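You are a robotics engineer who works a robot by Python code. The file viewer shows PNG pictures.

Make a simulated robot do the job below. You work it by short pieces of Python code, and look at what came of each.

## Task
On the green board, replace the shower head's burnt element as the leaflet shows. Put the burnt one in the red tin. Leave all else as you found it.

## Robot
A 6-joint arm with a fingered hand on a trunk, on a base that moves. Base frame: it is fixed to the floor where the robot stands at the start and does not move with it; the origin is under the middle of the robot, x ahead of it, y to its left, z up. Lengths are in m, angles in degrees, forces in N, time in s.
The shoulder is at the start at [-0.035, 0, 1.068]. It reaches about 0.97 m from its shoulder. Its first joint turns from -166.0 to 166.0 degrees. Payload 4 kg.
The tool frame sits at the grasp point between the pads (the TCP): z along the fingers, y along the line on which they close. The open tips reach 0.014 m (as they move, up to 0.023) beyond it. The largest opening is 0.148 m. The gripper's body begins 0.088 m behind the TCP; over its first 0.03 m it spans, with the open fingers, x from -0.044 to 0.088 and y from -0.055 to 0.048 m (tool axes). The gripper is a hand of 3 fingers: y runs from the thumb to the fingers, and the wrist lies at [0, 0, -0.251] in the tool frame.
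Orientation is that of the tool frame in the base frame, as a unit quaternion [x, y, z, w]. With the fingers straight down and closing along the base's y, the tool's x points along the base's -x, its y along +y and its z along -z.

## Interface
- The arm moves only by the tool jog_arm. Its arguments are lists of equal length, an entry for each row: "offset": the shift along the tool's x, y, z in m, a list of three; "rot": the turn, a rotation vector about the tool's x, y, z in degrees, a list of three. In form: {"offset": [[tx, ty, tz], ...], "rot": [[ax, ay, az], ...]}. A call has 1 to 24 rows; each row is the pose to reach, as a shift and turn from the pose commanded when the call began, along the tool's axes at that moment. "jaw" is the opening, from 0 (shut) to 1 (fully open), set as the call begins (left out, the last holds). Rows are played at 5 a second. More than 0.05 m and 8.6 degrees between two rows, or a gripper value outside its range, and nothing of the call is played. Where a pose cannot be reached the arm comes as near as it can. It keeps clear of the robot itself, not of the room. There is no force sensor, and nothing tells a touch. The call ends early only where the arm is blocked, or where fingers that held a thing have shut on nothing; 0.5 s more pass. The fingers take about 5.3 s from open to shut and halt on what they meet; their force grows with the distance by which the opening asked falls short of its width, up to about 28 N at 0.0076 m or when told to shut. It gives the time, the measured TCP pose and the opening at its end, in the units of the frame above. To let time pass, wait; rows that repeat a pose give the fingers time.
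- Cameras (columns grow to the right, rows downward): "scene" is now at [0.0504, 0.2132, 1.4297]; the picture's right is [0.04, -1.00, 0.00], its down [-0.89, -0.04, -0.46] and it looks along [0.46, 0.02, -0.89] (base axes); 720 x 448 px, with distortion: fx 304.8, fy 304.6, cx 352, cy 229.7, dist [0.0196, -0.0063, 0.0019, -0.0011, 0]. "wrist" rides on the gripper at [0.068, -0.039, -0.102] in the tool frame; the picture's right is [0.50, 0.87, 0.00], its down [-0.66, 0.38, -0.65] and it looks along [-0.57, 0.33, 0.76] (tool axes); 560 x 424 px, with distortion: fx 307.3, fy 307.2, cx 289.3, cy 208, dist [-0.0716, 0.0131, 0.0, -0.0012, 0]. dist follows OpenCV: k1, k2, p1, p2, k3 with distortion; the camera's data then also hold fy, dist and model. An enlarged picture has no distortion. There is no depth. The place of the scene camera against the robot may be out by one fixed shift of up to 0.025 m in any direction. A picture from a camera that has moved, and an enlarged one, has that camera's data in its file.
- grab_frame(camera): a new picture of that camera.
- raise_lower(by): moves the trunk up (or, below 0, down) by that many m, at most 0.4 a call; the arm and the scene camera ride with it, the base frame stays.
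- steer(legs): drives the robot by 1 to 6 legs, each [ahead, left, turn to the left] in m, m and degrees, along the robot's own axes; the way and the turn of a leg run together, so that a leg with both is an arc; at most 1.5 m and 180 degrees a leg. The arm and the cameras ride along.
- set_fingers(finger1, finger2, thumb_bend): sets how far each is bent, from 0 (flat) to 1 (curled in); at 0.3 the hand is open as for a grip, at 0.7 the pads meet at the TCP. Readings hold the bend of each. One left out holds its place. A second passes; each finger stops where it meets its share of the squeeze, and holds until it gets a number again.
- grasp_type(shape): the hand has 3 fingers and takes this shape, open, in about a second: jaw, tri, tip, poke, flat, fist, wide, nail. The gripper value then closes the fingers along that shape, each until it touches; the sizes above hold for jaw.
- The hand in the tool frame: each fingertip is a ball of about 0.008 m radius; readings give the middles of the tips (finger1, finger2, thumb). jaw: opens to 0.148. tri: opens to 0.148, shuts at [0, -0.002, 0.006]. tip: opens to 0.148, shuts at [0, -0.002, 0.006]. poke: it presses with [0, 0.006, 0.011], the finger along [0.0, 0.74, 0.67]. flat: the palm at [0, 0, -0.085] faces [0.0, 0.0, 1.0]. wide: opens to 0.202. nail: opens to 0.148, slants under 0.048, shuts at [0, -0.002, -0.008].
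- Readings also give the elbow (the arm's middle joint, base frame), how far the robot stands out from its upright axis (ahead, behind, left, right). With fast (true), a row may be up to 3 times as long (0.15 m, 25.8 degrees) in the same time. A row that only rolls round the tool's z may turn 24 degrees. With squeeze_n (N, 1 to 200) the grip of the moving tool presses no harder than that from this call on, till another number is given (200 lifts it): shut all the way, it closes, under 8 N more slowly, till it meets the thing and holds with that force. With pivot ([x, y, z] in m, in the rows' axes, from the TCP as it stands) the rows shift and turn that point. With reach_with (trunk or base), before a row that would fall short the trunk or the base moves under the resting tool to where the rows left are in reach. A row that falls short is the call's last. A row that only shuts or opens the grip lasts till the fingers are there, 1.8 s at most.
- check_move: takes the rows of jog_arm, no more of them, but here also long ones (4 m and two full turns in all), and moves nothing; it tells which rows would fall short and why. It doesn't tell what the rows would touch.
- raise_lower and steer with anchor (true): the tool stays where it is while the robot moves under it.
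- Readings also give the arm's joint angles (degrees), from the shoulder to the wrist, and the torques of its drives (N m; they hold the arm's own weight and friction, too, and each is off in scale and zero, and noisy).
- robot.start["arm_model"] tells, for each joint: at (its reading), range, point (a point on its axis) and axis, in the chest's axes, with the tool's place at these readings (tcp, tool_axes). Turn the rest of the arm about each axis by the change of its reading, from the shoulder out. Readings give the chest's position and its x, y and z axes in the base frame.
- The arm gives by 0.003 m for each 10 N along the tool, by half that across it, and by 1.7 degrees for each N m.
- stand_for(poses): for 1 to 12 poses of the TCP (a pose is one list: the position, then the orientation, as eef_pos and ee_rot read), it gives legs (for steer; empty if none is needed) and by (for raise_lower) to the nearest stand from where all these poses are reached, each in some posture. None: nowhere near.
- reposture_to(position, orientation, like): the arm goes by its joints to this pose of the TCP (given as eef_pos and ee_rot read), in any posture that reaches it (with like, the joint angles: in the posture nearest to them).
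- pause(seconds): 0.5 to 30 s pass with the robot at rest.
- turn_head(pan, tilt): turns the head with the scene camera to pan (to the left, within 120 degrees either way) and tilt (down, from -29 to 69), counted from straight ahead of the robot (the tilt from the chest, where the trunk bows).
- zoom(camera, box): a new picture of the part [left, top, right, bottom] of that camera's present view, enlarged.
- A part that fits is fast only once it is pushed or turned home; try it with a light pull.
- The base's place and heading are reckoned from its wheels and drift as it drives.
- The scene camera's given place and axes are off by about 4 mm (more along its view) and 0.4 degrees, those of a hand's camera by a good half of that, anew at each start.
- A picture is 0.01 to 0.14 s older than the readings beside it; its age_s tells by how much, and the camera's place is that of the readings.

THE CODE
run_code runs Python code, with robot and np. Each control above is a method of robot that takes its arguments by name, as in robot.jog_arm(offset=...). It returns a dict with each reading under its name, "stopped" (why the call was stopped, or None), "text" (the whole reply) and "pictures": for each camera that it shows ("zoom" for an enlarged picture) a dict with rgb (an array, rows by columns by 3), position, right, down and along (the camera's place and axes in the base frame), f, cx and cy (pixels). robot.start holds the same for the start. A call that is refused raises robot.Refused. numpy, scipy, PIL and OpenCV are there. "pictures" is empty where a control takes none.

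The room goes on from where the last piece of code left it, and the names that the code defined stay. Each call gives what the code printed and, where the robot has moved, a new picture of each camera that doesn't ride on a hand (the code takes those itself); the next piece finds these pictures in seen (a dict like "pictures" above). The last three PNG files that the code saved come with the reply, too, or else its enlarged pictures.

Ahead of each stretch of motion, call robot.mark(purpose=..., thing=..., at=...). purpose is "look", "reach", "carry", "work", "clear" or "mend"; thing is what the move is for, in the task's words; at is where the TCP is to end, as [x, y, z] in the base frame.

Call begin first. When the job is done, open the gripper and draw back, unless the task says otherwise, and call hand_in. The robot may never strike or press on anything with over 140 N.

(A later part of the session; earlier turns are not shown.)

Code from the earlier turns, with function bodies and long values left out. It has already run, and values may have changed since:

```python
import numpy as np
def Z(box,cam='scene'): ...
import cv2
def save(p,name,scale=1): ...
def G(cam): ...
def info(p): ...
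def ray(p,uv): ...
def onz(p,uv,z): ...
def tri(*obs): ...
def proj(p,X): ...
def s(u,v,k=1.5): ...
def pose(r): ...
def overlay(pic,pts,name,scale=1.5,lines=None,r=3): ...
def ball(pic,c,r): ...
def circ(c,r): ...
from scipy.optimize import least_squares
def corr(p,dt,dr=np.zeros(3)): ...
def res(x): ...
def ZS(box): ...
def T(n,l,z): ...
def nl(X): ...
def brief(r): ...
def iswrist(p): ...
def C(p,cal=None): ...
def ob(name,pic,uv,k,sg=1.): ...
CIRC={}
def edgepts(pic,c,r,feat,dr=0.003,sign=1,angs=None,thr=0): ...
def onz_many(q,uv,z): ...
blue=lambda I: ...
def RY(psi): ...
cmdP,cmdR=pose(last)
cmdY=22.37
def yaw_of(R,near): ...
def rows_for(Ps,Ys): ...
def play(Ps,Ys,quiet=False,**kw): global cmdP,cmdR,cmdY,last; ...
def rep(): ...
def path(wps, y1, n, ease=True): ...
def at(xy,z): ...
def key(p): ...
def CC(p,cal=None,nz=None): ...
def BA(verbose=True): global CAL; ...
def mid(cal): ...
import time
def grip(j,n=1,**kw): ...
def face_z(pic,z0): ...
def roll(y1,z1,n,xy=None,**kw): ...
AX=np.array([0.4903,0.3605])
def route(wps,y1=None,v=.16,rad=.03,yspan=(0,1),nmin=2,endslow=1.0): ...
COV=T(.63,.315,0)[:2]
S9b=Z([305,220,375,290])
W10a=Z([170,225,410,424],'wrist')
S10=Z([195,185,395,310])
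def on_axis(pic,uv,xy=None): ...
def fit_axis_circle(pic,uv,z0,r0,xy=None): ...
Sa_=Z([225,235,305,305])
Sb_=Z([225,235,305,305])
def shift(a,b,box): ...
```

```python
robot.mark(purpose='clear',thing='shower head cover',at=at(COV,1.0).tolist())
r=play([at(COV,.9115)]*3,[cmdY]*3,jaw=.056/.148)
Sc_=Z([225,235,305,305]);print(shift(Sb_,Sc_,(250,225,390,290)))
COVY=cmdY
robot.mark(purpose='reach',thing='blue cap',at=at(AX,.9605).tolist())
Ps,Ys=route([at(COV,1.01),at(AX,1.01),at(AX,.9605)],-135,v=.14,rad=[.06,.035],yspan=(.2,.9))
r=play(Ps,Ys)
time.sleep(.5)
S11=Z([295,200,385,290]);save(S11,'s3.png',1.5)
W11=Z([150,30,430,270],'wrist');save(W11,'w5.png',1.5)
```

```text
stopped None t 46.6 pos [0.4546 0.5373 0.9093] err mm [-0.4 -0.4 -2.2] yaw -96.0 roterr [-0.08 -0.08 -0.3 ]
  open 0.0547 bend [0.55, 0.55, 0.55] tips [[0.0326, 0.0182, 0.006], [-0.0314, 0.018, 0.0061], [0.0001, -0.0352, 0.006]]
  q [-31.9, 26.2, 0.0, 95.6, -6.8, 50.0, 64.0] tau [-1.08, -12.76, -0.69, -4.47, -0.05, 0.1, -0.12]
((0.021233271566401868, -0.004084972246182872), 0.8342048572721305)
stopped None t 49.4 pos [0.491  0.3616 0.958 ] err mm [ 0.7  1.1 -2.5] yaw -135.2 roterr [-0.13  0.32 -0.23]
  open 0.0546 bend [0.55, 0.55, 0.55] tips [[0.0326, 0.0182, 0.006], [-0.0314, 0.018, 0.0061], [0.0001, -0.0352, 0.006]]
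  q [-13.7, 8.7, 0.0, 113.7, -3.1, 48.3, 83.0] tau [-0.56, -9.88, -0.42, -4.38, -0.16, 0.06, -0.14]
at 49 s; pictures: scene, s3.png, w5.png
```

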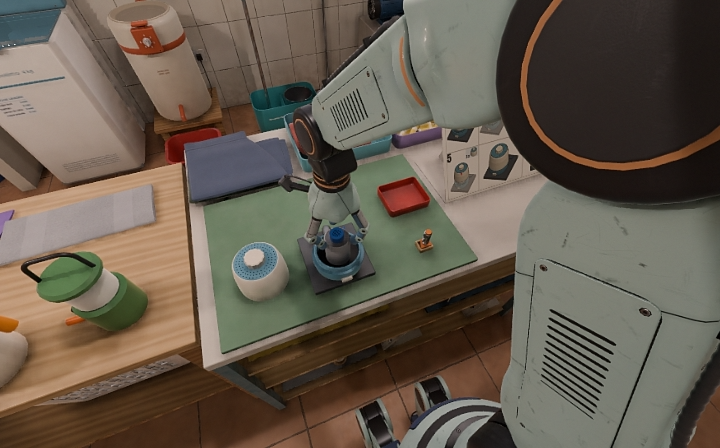

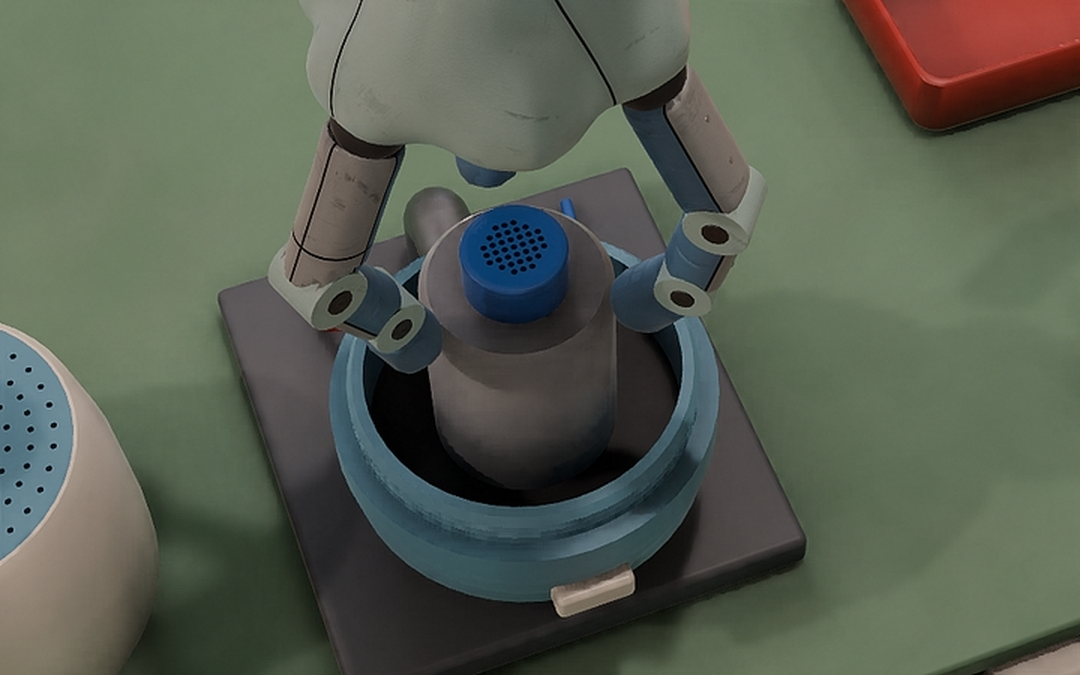

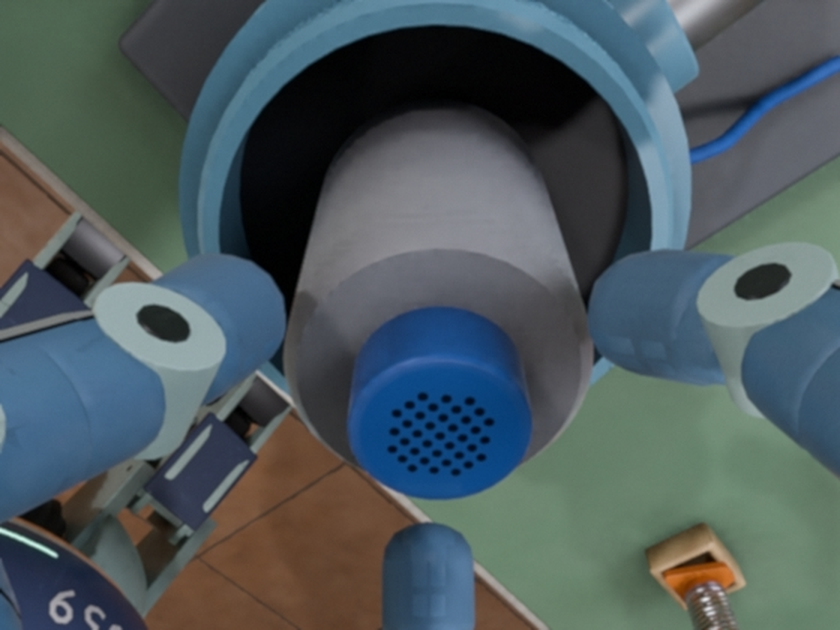

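```python
r=grip(0,squeeze_n=12)
if r['opening']>0.031: r=grip(0)
W12=Z([150,30,430,270],'wrist')
CAP=T(.76,.05,0)[:2]
robot.mark(purpose='carry',thing='blue cap',at=at(CAP,.830).tolist())
r=play([at(AX,z) for z in (.9625,.967,.974,.984,.993,.997)],[cmdY]*6)
time.sleep(.4)
S12=Z([295,200,385,290]);save(S12,'s3.png',1.5)
W13=Z([150,30,430,270],'wrist');save(W13,'w5.png',1.5)
```

```text
stopped None t 51.1 pos [0.4909 0.3617 0.9583] err mm [ 0.6  1.2 -2.2] yaw -135.1 roterr [-0.13  0.32 -0.08]
  open 0.0248 bend [0.63, 0.65, 0.63] tips [[0.0177, 0.0105, 0.0057], [-0.0161, 0.0085, 0.0061], [-0.0008, -0.0195, 0.0043]]
  q [-13.7, 8.7, 0.0, 113.8, -3.1, 48.3, 83.0] tau [0.03, -9.31, -0.49, -4.25, -0.01, 0.1, -0.08]
stopped None t 52.7 pos [0.4909 0.3612 0.9949] err mm [ 0.6  0.7 -2.1] yaw -135.1 roterr [-0.13  0.32 -0.08]
  open 0.026 bend [0.63, 0.65, 0.63] tips [[0.0178, 0.0101, 0.0056], [-0.0161, 0.0085, 0.0061], [-0.0008, -0.0195, 0.0043]]
  q [-13.7, 5.7, 0.0, 111.1, -2.8, 54.0, 82.6] tau [-0.14, -9.33, -0.69, -5.1, 0.0, 0.16, -0.05]
at 53 s; pictures: scene, s3.png, w5.png
```

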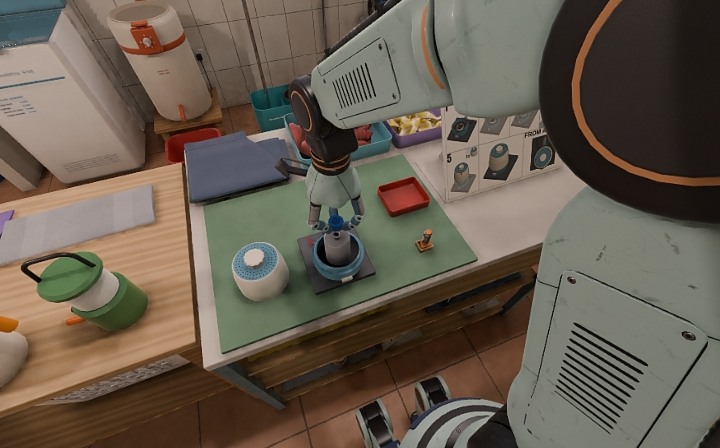

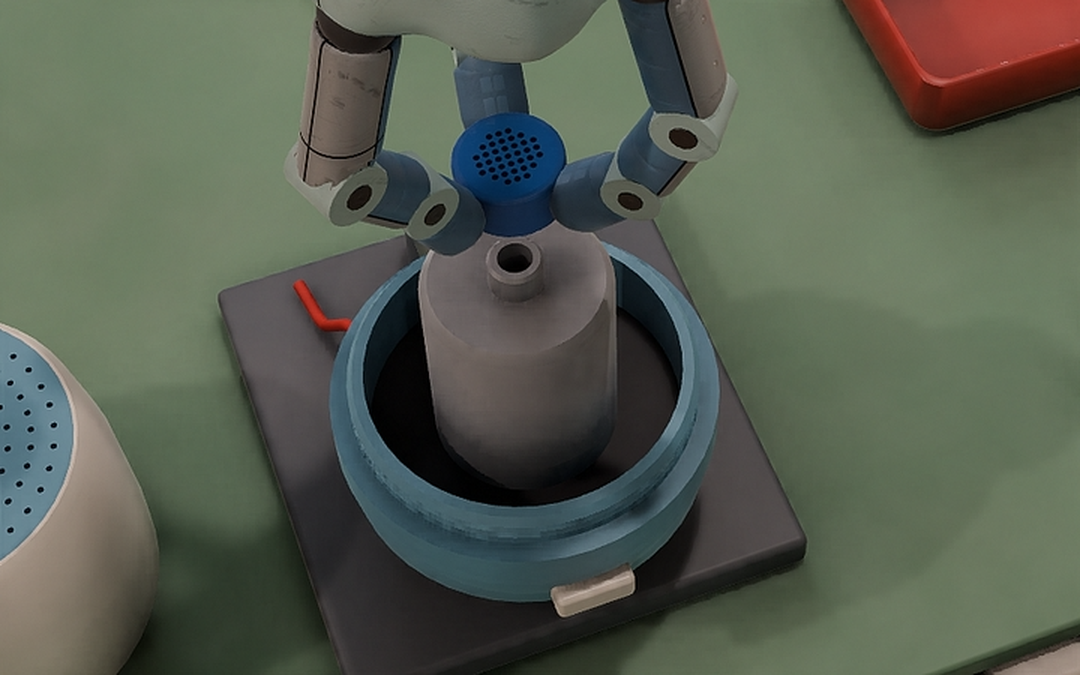

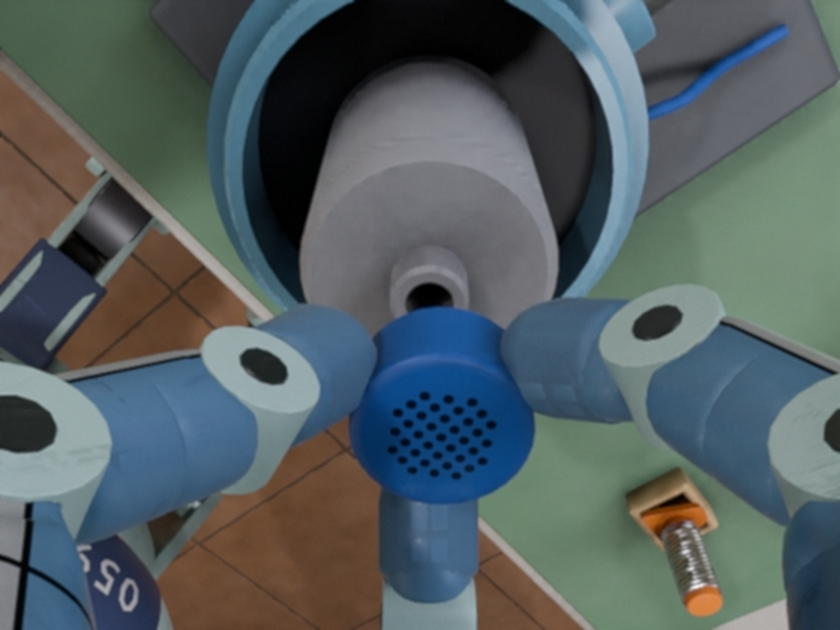

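```python
Ps,Ys=route([at(CAP,.997),at(CAP,.834)],v=.15,rad=.08)
r=play(Ps+[at(CAP,.8315),at(CAP,.830)],Ys+[cmdY]*2)
time.sleep(.4)
S13=Z([300,165,390,255]);save(S13,'s3.png',1.5)
W14=Z([150,30,430,270],'wrist');save(W14,'w5.png',1.5)
```

```text
stopped None t 55.8 pos [0.6775 0.3439 0.8287] err mm [-1.3 -1.5 -1.3] yaw -135.2 roterr [-0.11 -0.04 -0.18]
  open 0.0257 bend [0.64, 0.64, 0.63] tips [[0.0178, 0.0101, 0.0056], [-0.0165, 0.0091, 0.0044], [-0.0008, -0.0195, 0.0043]]
  q [-0.9, 39.8, 0.0, 82.4, -0.4, 48.0, 68.6] tau [-0.14, -15.3, -0.56, -4.34, -0.08, 0.14, -0.11]
at 56 s; pictures: scene, s3.png, w5.png
```

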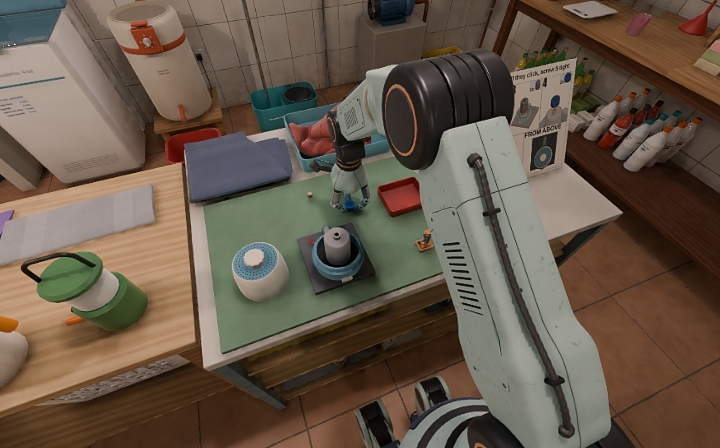

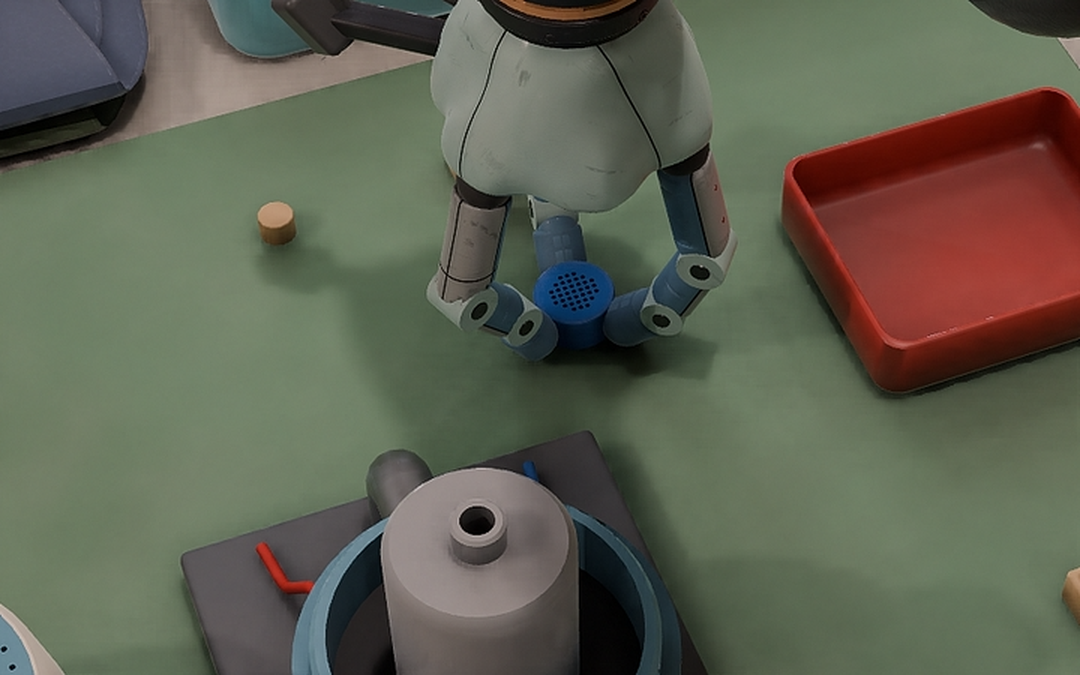

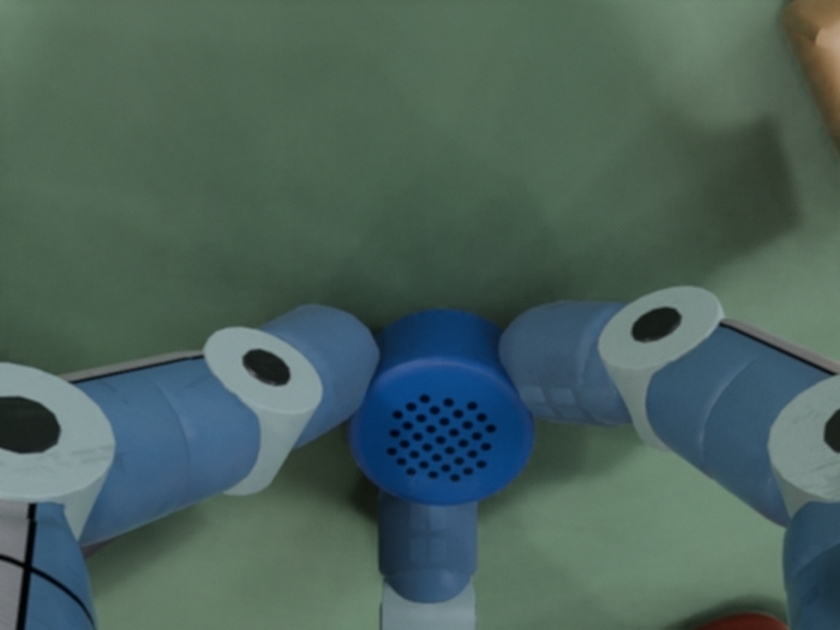

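```python
r=play([at(CAP,.8292)],[cmdY],quiet=True)
robot.mark(purpose='clear',thing='blue cap',at=at(CAP,.95).tolist())
r=play([cmdP]*2,[cmdY]*2,jaw=.048/.148)
W15=Z([150,30,430,270],'wrist');save(W15,'w4.png',1.5)
robot.mark(purpose='reach',thing='grey sleeve',at=at(AX,.933).tolist())
Ps,Ys=route([at(CAP,1.0),at(AX,1.0),at(AX,.933)],v=.16,rad=[.08,.03])
r=play(Ps,Ys,jaw=.076/.148)
time.sleep(.5)
S14=Z([295,185,395,290]);save(S14,'s3.png',1.5)
W16=Z([150,30,430,270],'wrist');save(W16,'w5.png',1.5)
```

```text
stopped None t 57.7 pos [0.6782 0.3441 0.8271] err mm [-0.6 -1.3 -2.1] yaw -135.2 roterr [-0.21 -0.09 -0.18]
  open 0.0484 bend [0.57, 0.57, 0.57] tips [[0.028, 0.0168, 0.006], [-0.0282, 0.0163, 0.006], [0.0007, -0.0316, 0.0068]]
  q [-0.9, 39.8, 0.0, 82.4, -0.4, 47.9, 68.6] tau [0.15, -15.47, -0.53, -4.19, 0.0, 0.08, -0.06]
stopped None t 61.0 pos [0.4894 0.3596 0.9317] err mm [-0.9 -0.9 -1.3] yaw -135.2 roterr [-0.26  0.02 -0.18]
  open 0.0754 bend [0.5, 0.5, 0.5] tips [[0.0396, 0.0225, 0.0058], [-0.0404, 0.0229, 0.0058], [-0.0003, -0.0461, 0.0057]]
  q [-13.4, 11.0, 0.0, 115.7, -3.5, 43.8, 83.2] tau [-0.11, -9.76, -0.62, -3.57, 0.01, 0.03, -0.12]
at 61 s; pictures: scene, w4.png, s3.png, w5.png
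```

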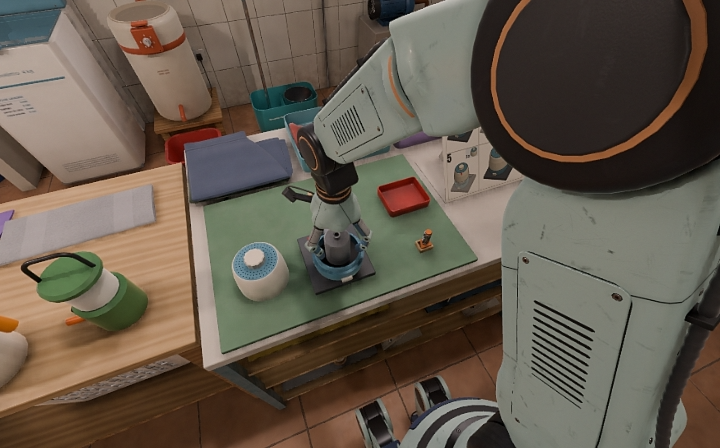

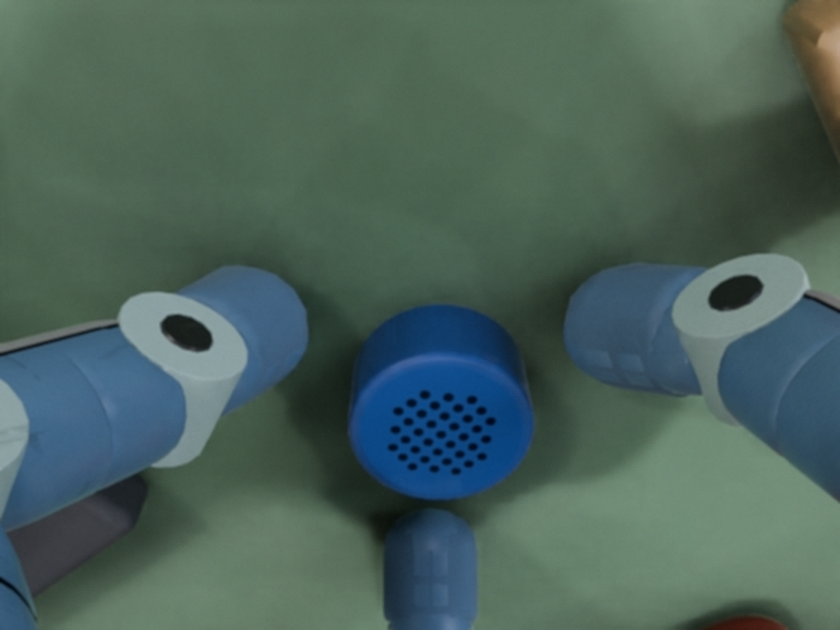

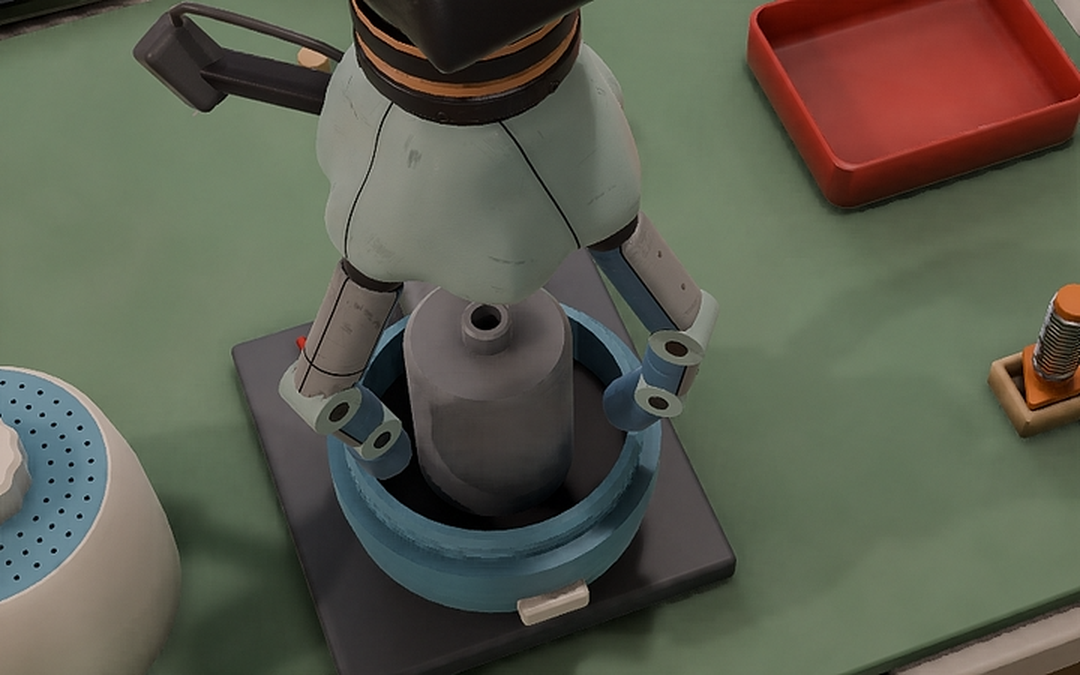

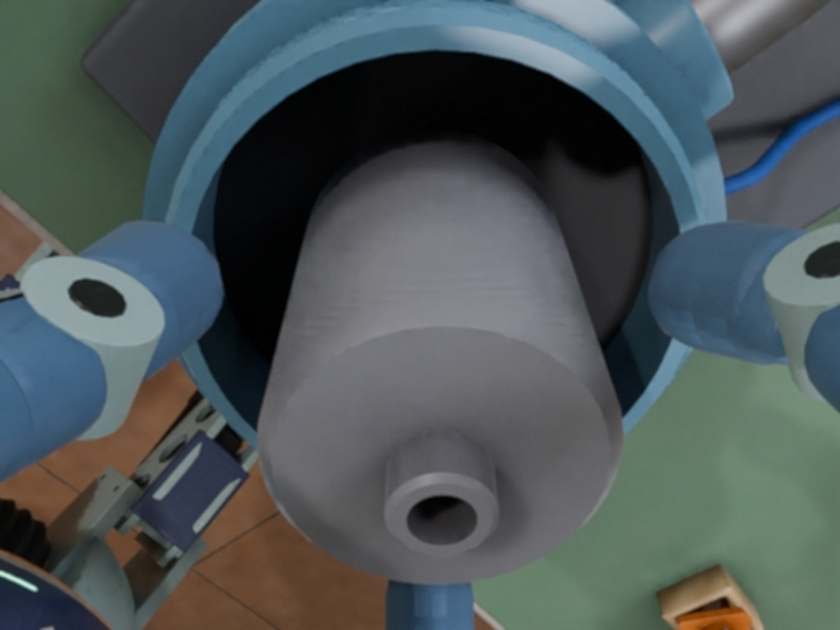

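```python
r=grip(0,squeeze_n=200)
W17=Z([150,30,430,270],'wrist');save(W17,'w4.png',1.5); S15=Z([295,200,385,290])
robot.mark(purpose='work',thing='grey sleeve',at=at(AX,.953).tolist())
r=play([at(AX,z) for z in (.935,.938,.941,.944,.948,.952)],[cmdY]*6)
time.sleep(.3)
S16=Z([295,200,385,290]);save(S16,'s3.png',1.5)
W18=Z([150,30,430,270],'wrist');save(W18,'w5.png',1.5)
```

```text
stopped None t 62.9 pos [0.4892 0.3601 0.9308] err mm [-1.1 -0.4 -2.2] yaw -134.8 roterr [0.   0.   0.18]
  open 0.0481 bend [0.56, 0.58, 0.57] tips [[0.0292, 0.0175, 0.0051], [-0.0261, 0.0151, 0.0046], [0.0002, -0.0307, 0.0058]]
  q [-13.4, 11.0, 0.0, 115.8, -3.4, 43.6, 82.9] tau [0.6, -10.77, -0.66, -4.59, -0.24, -0.06, 0.0]
stopped None t 64.5 pos [0.4897 0.3607 0.9514] err mm [-0.6  0.2 -0.6] yaw -135.1 roterr [-0.17 -0.19 -0.08]
  open 0.0485 bend [0.56, 0.58, 0.57] tips [[0.0292, 0.0175, 0.0051], [-0.0255, 0.0162, 0.0047], [0.0009, -0.0298, 0.006]]
  q [-13.6, 9.2, 0.0, 114.5, -3.4, 46.8, 83.2] tau [-0.51, -9.63, -0.89, -3.92, -0.08, 0.13, -0.06]
at 65 s; pictures: scene, w4.png, s3.png, w5.png
```

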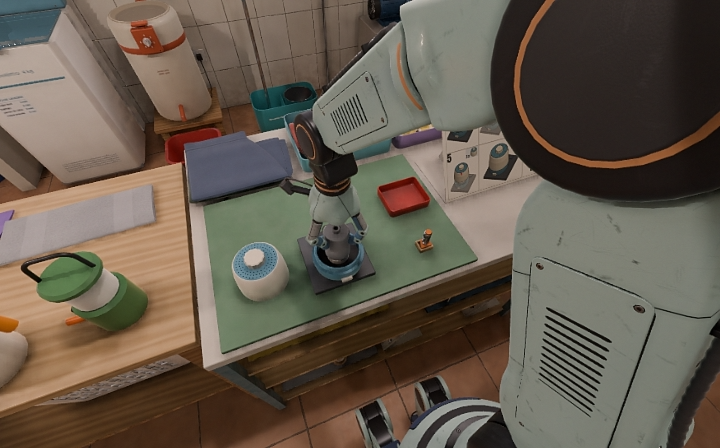

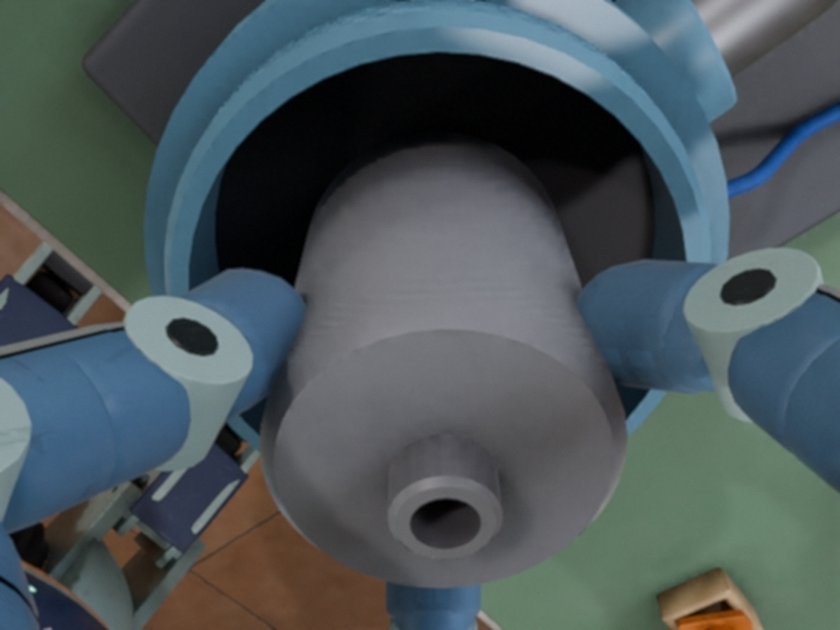

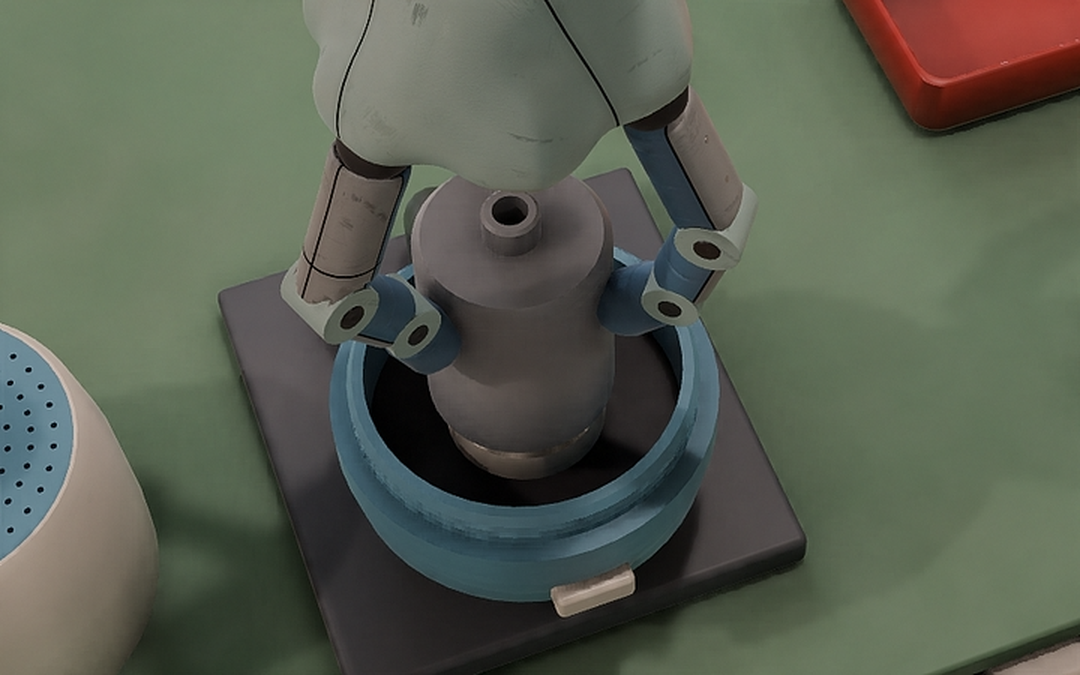

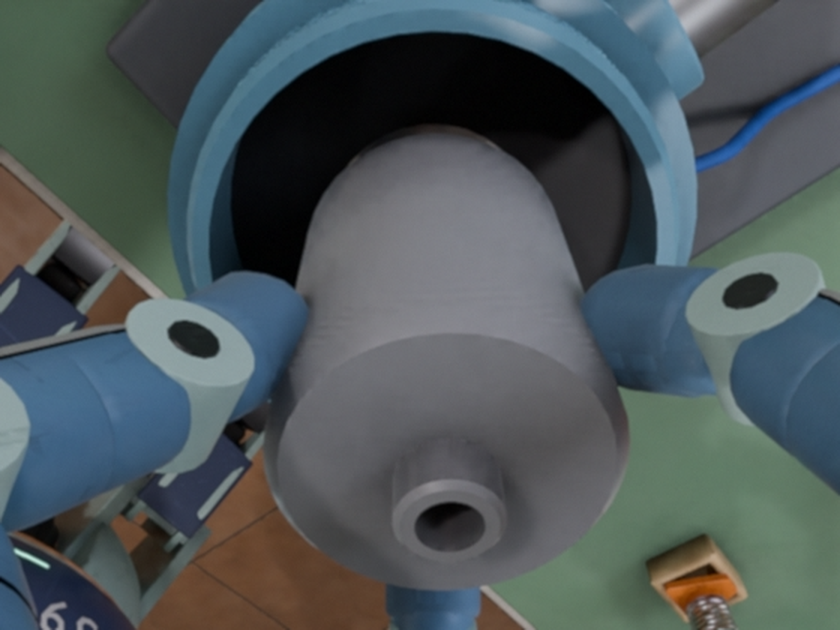

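```python
def z_for_r(pic,uv,r,xy=None,z0=.87):
    xy=CIRC['face'][:2] if xy is None else xy
    return least_squares(lambda z:np.linalg.norm(onz(CC(pic),uv,z[0])[:2]-xy)-r,[z0]).x[0]
# radius from the silhouette
def sil_r(pic,uv,xy=None):
    xy=CIRC['face'][:2] if xy is None else xy
    o,d=ray(CC(pic),uv);n=np.array([-d[1],d[0]]);n/=np.linalg.norm(n);return (xy-o[:2])@n
rs=[sil_r(S9b,s(*x)) for x in [(395,270),(639,270)]];print(rs);rS=np.mean(np.abs(rs))
zb=z_for_r(S9b,s(525,436),rS);print('bottom seated',zb,z_for_r(W16,s(440,139),rS),'now',z_for_r(S16,s(522,456),rS,z0=.89))
SLV=T(.67,.008,0)[:2]
zset=.933-(zb-.813);print(zset)
robot.mark(purpose='carry',thing='grey sleeve',at=at(SLV,zset).tolist())
Ps,Ys=route([at(AX,1.045),at(SLV,1.045),at(SLV,zset+.008)],v=.14,rad=[.025,.06])
r=play(Ps,Ys)
time.sleep(.5)
S17=Z([295,185,445,290]);save(S17,'s3.png',1.5)
S18=Z([308,228,368,278]);save(S18,'s4.png',1.5)
W19=G('wrist');save(W19,'w5.png',1.5)
```

```text
[np.float64(-0.027093597191132752), np.float64(0.02771557896692875)]
bottom seated 0.8747005712943051 0.8794698359369686 now 0.8942253112903047
0.8712994287056949
stopped None t 67.8 pos [0.6131 0.2691 0.877 ] err mm [ 0.4 -2.2 -2.3] yaw -135.1 roterr [-0.11 -0.04 -0.08]
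  open 0.0482 bend [0.56, 0.58, 0.57] tips [[0.0292, 0.0175, 0.0051], [-0.0255, 0.0162, 0.0047], [-0.0001, -0.0312, 0.0049]]
  q [4.2, 24.5, 0.0, 103.2, 0.8, 42.6, 62.7] tau [0.56, -12.92, -0.74, -3.97, 0.05, 0.06, -0.1]
at 68 s; pictures: scene, s3.png, s4.png, w5.png
```

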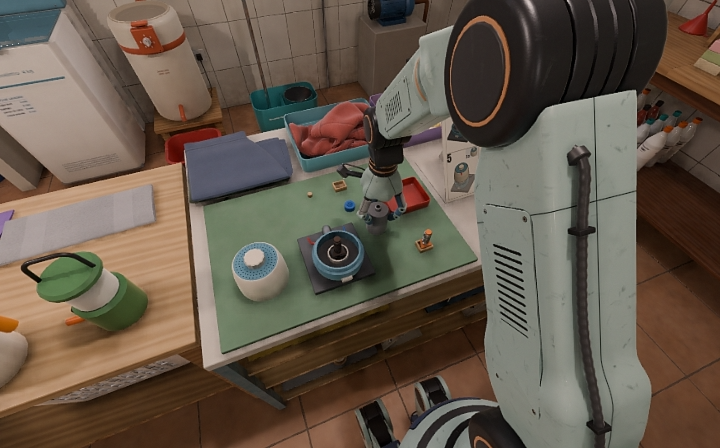

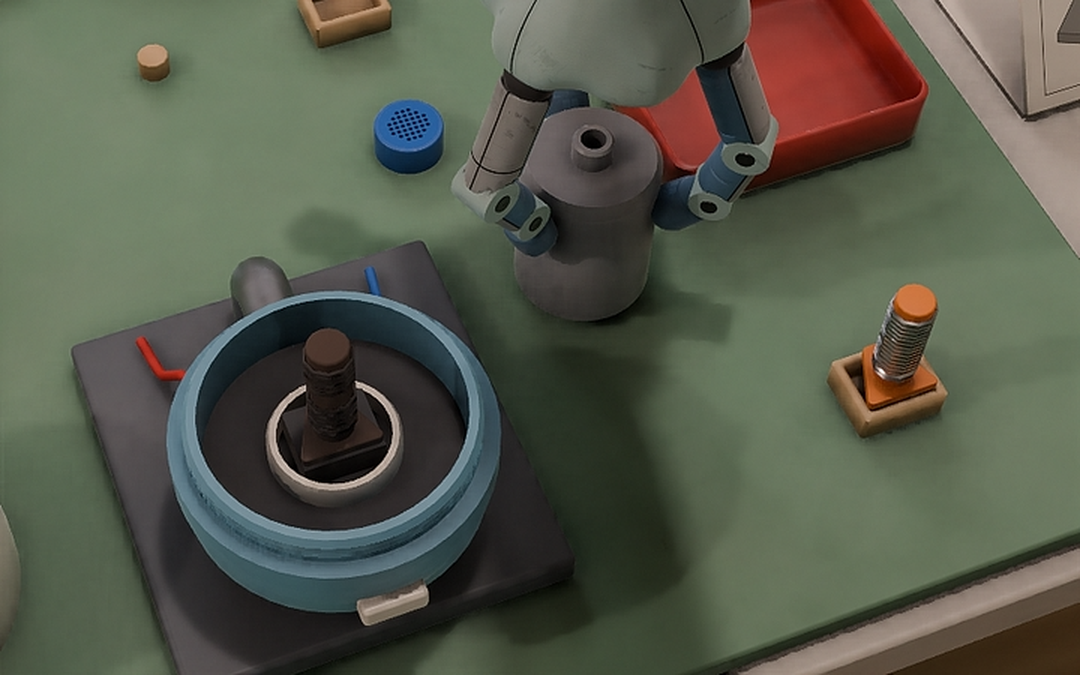

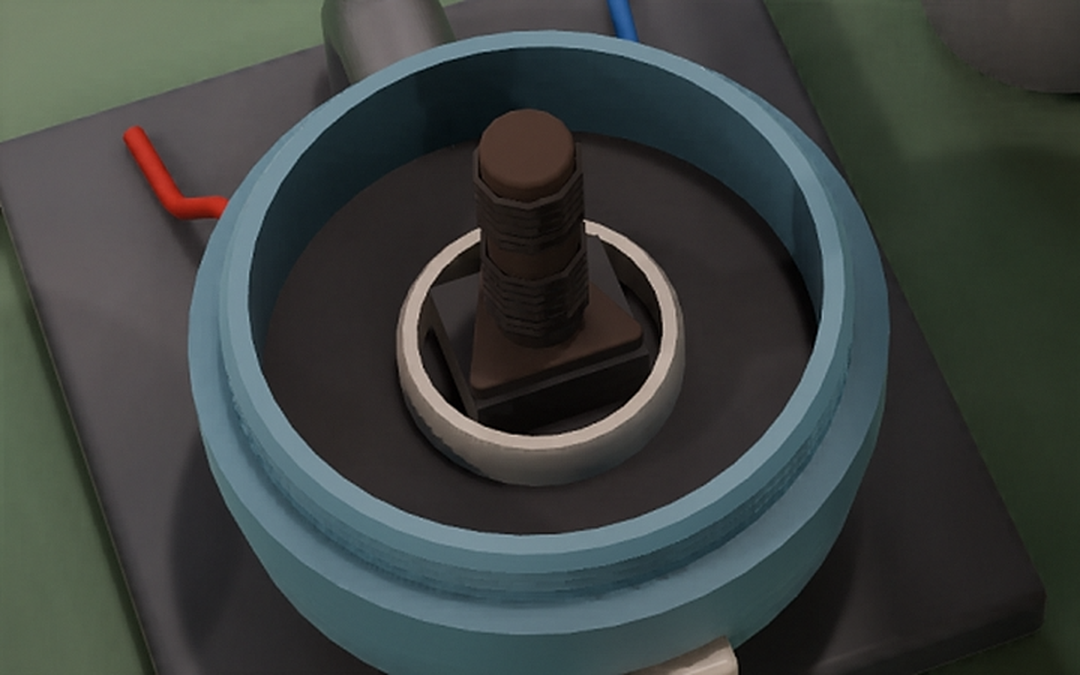

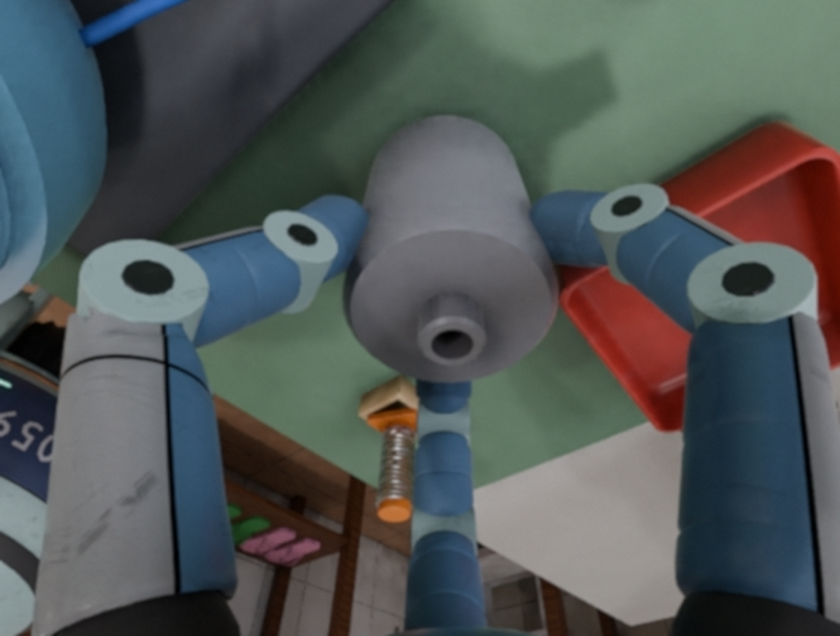

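```python
W19a=Z([215,240,315,360],'wrist');save(W19a,'w4.png',2)
S19=Z([402,220,450,256]);save(S19,'s4.png',1.5)
r=play([at(SLV,z) for z in (.8755,.873,.8712)],[cmdY]*3)
time.sleep(.3)
print('old top',on_axis(S18,s(527,148)))
W20=Z([150,30,430,270],'wrist');save(W20,'w5.png',1.5)
```

```text
stopped None t 68.8 pos [0.6104 0.2692 0.8703] err mm [-2.3 -2.1 -0.9] yaw -135.1 roterr [-0.17 -0.19 -0.08]
  open 0.0482 bend [0.57, 0.58, 0.57] tips [[0.0292, 0.0175, 0.0051], [-0.0256, 0.015, 0.005], [-0.0001, -0.0312, 0.0049]]
  q [4.1, 24.9, 0.0, 103.7, 0.8, 41.5, 62.7] tau [0.67, -12.27, -0.72, -3.64, 0.04, -0.1, -0.13]
old top (np.float64(0.937248257136625), array([ 0.0395, -0.2961]))
at 69 s; pictures: scene, w4.png, s4.png, w5.png
```

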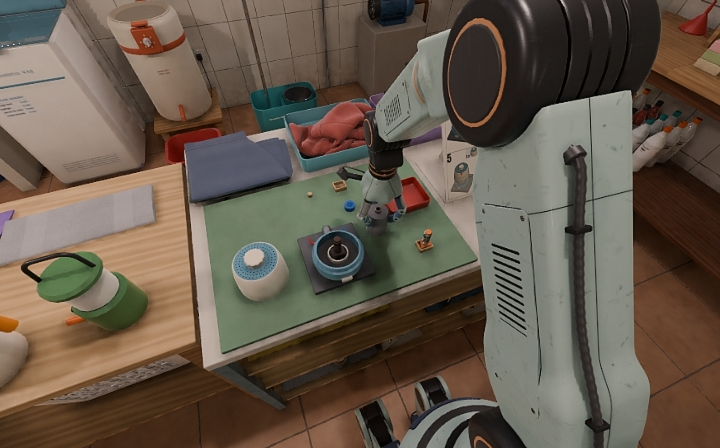

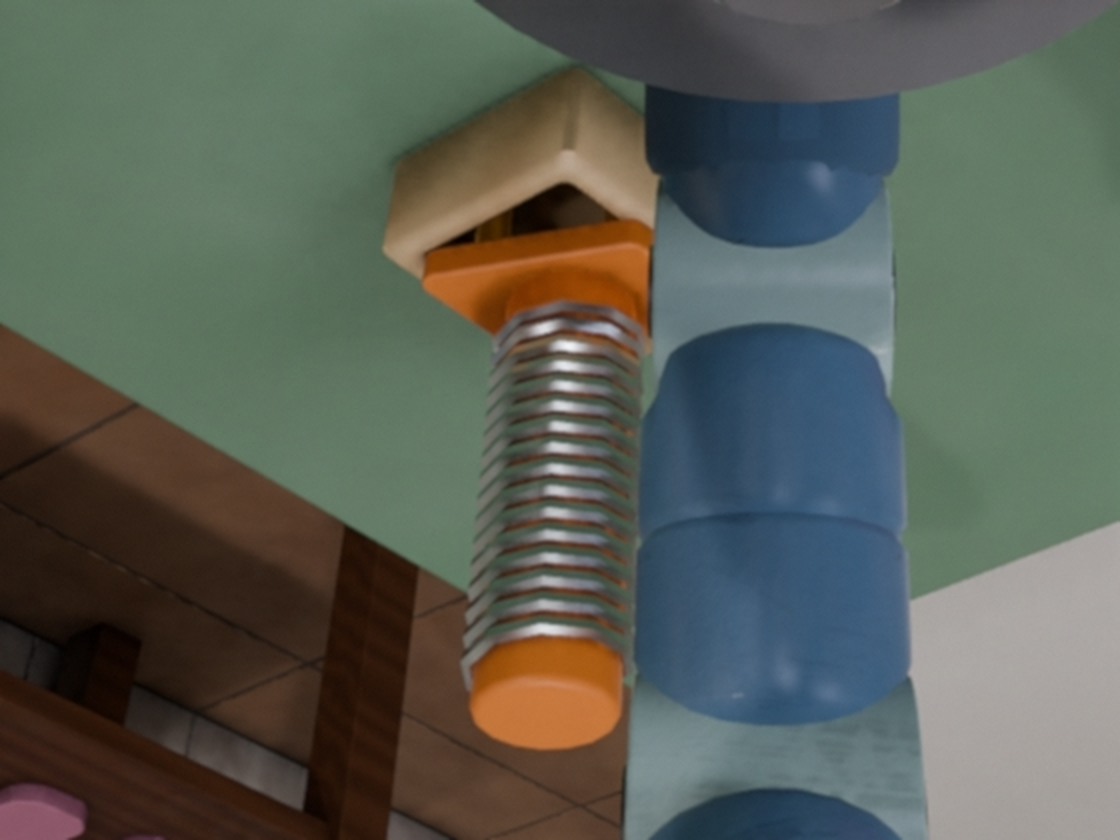

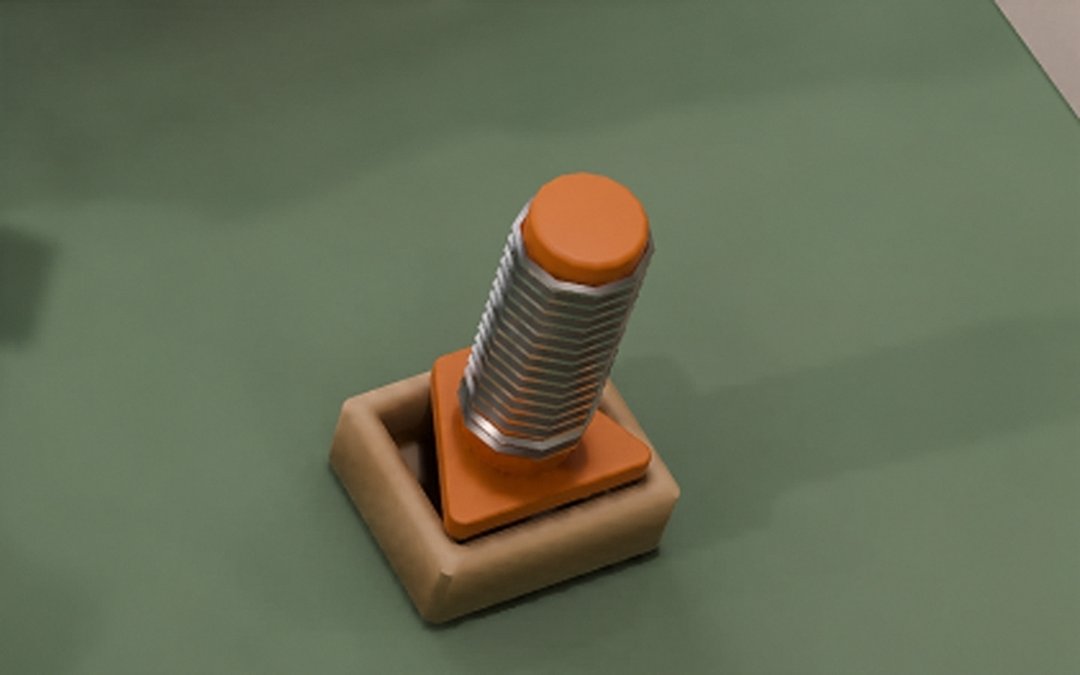

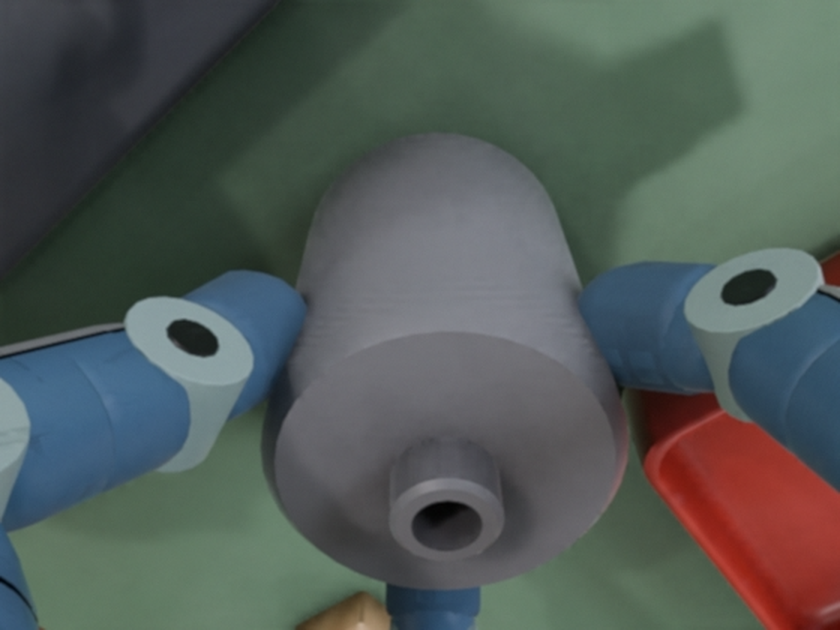

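```python
robot.mark(purpose='clear',thing='grey sleeve',at=at(SLV,.97).tolist())
r=play([cmdP]*3,[cmdY]*3,jaw=.074/.148)
W21=Z([150,30,430,270],'wrist');save(W21,'w4.png',1.5)
robot.mark(purpose='reach',thing='burnt element',at=at(AX,.923).tolist())
Ps,Ys=route([at(SLV,.98),at(AX,.98),at(AX,.962)],v=.15,rad=[.05,.018])
r=play(Ps,Ys,quiet=True)
time.sleep(.4)
W22=Z([210,50,370,220],'wrist');save(W22,'w3.png',1.5)
Ps,Ys=route([at(AX,.923)],nmin=6)
r=play(Ps,Ys,jaw=.036/.148)
time.sleep(.4)
S20=Z([298,215,378,280]);save(S20,'s3.png',1.5)
W23=Z([210,70,370,260],'wrist');save(W23,'w5.png',1.5)
```

```text
stopped None t 70.3 pos [0.6106 0.2692 0.8698] err mm [-2.1 -2.1 -1.4] yaw -135.1 roterr [-0.17 -0.19 -0.08]
  open 0.0745 bend [0.5, 0.5, 0.5] tips [[0.0398, 0.0227, 0.0057], [-0.0394, 0.0228, 0.0059], [0.0, -0.0452, 0.006]]
  q [4.1, 25.0, 0.0, 103.6, 0.8, 41.5, 62.7] tau [0.01, -12.32, -0.59, -3.97, -0.13, 0.1, -0.08]
stopped None t 74.4 pos [0.4902 0.3607 0.9187] err mm [-0.1  0.2 -4.3] yaw -135.1 roterr [-0.11 -0.04 -0.08]
  open 0.036 bend [0.61, 0.61, 0.61] tips [[0.0214, 0.0115, 0.0056], [-0.0219, 0.0134, 0.0059], [0.0006, -0.0262, 0.0062]]
  q [-13.5, 12.4, 0.0, 116.0, -3.6, 42.2, 83.5] tau [-0.44, -10.09, -0.49, -4.11, -0.19, 0.03, -0.02]
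at 74 s; pictures: scene, w3.png, s3.png, w5.png
```

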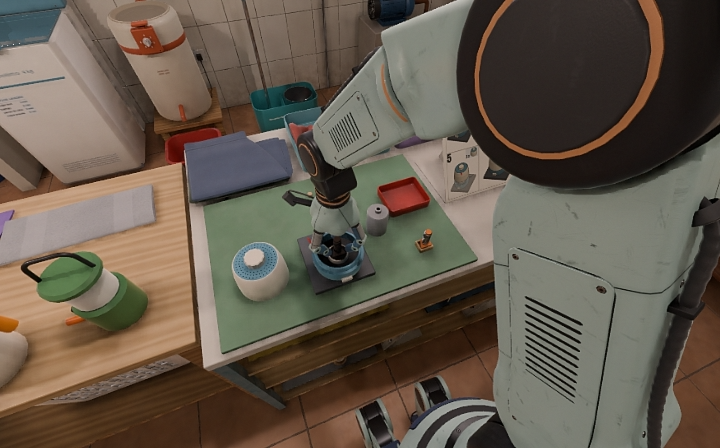

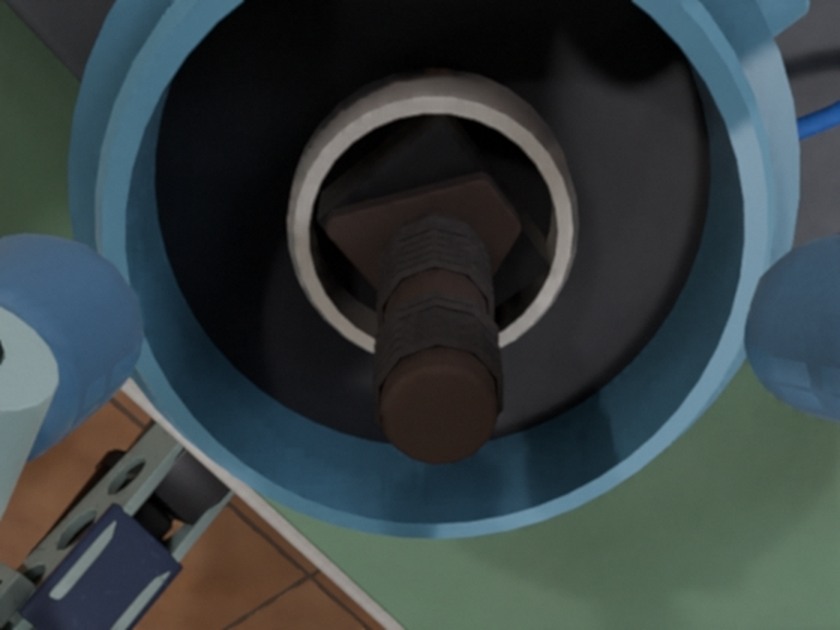

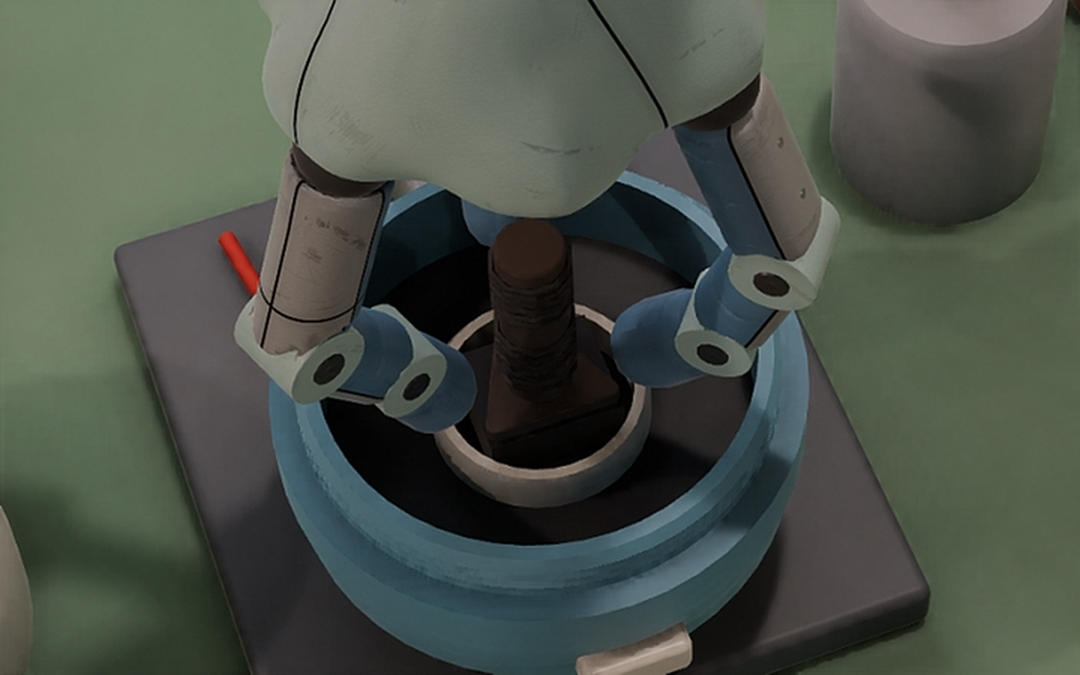

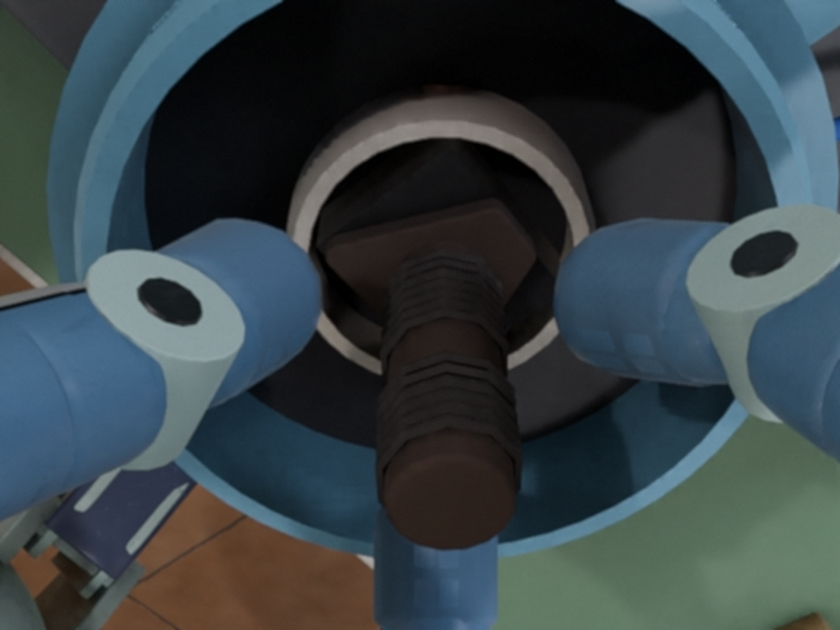

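```python
AX2=np.array([.4911,.3603])
r=play([at(AX2,.9235)]*5,[cmdY]*5,jaw=0)
time.sleep(.3)
W24=Z([210,70,370,260],'wrist');save(W24,'w4.png',1.5);S21=Z([298,215,378,280])
robot.mark(purpose='work',thing='burnt element',at=at(AX2,.95).tolist())
r=play([at(AX2,z) for z in (.9255,.928,.931,.934,.938,.943,.948)],[cmdY]*7)
time.sleep(.3)
S22=Z([298,215,378,280]);save(S22,'s3.png',1.5)
W25=Z([210,70,370,260],'wrist');save(W25,'w5.png',1.5)
```

```text
stopped None t 76.5 pos [0.4894 0.361  0.9205] err mm [-1.7  0.7 -3. ] yaw -135.1 roterr [-0.11 -0.04 -0.08]
  open 0.0141 bend [0.68, 0.68, 0.67] tips [[0.011, 0.0072, 0.0052], [-0.0118, 0.0068, 0.0057], [0.0, -0.0132, 0.0049]]
  q [-13.4, 12.3, 0.0, 115.9, -3.5, 42.3, 83.3] tau [0.85, -10.49, -0.79, -4.26, -0.67, 0.17, -0.15]
stopped None t 78.4 pos [0.4908 0.3597 0.9463] err mm [-0.3 -0.6 -1.7] yaw -135.1 roterr [-0.17 -0.19 -0.08]
  open 0.0139 bend [0.68, 0.68, 0.67] tips [[0.0125, 0.007, 0.0044], [-0.0109, 0.0067, 0.0053], [0.0, -0.0132, 0.0049]]
  q [-13.5, 9.6, 0.0, 114.6, -3.4, 46.2, 83.0] tau [-0.01, -9.26, -0.61, -4.26, -0.12, 0.0, -0.05]
at 78 s; pictures: scene, w4.png, s3.png, w5.png
```

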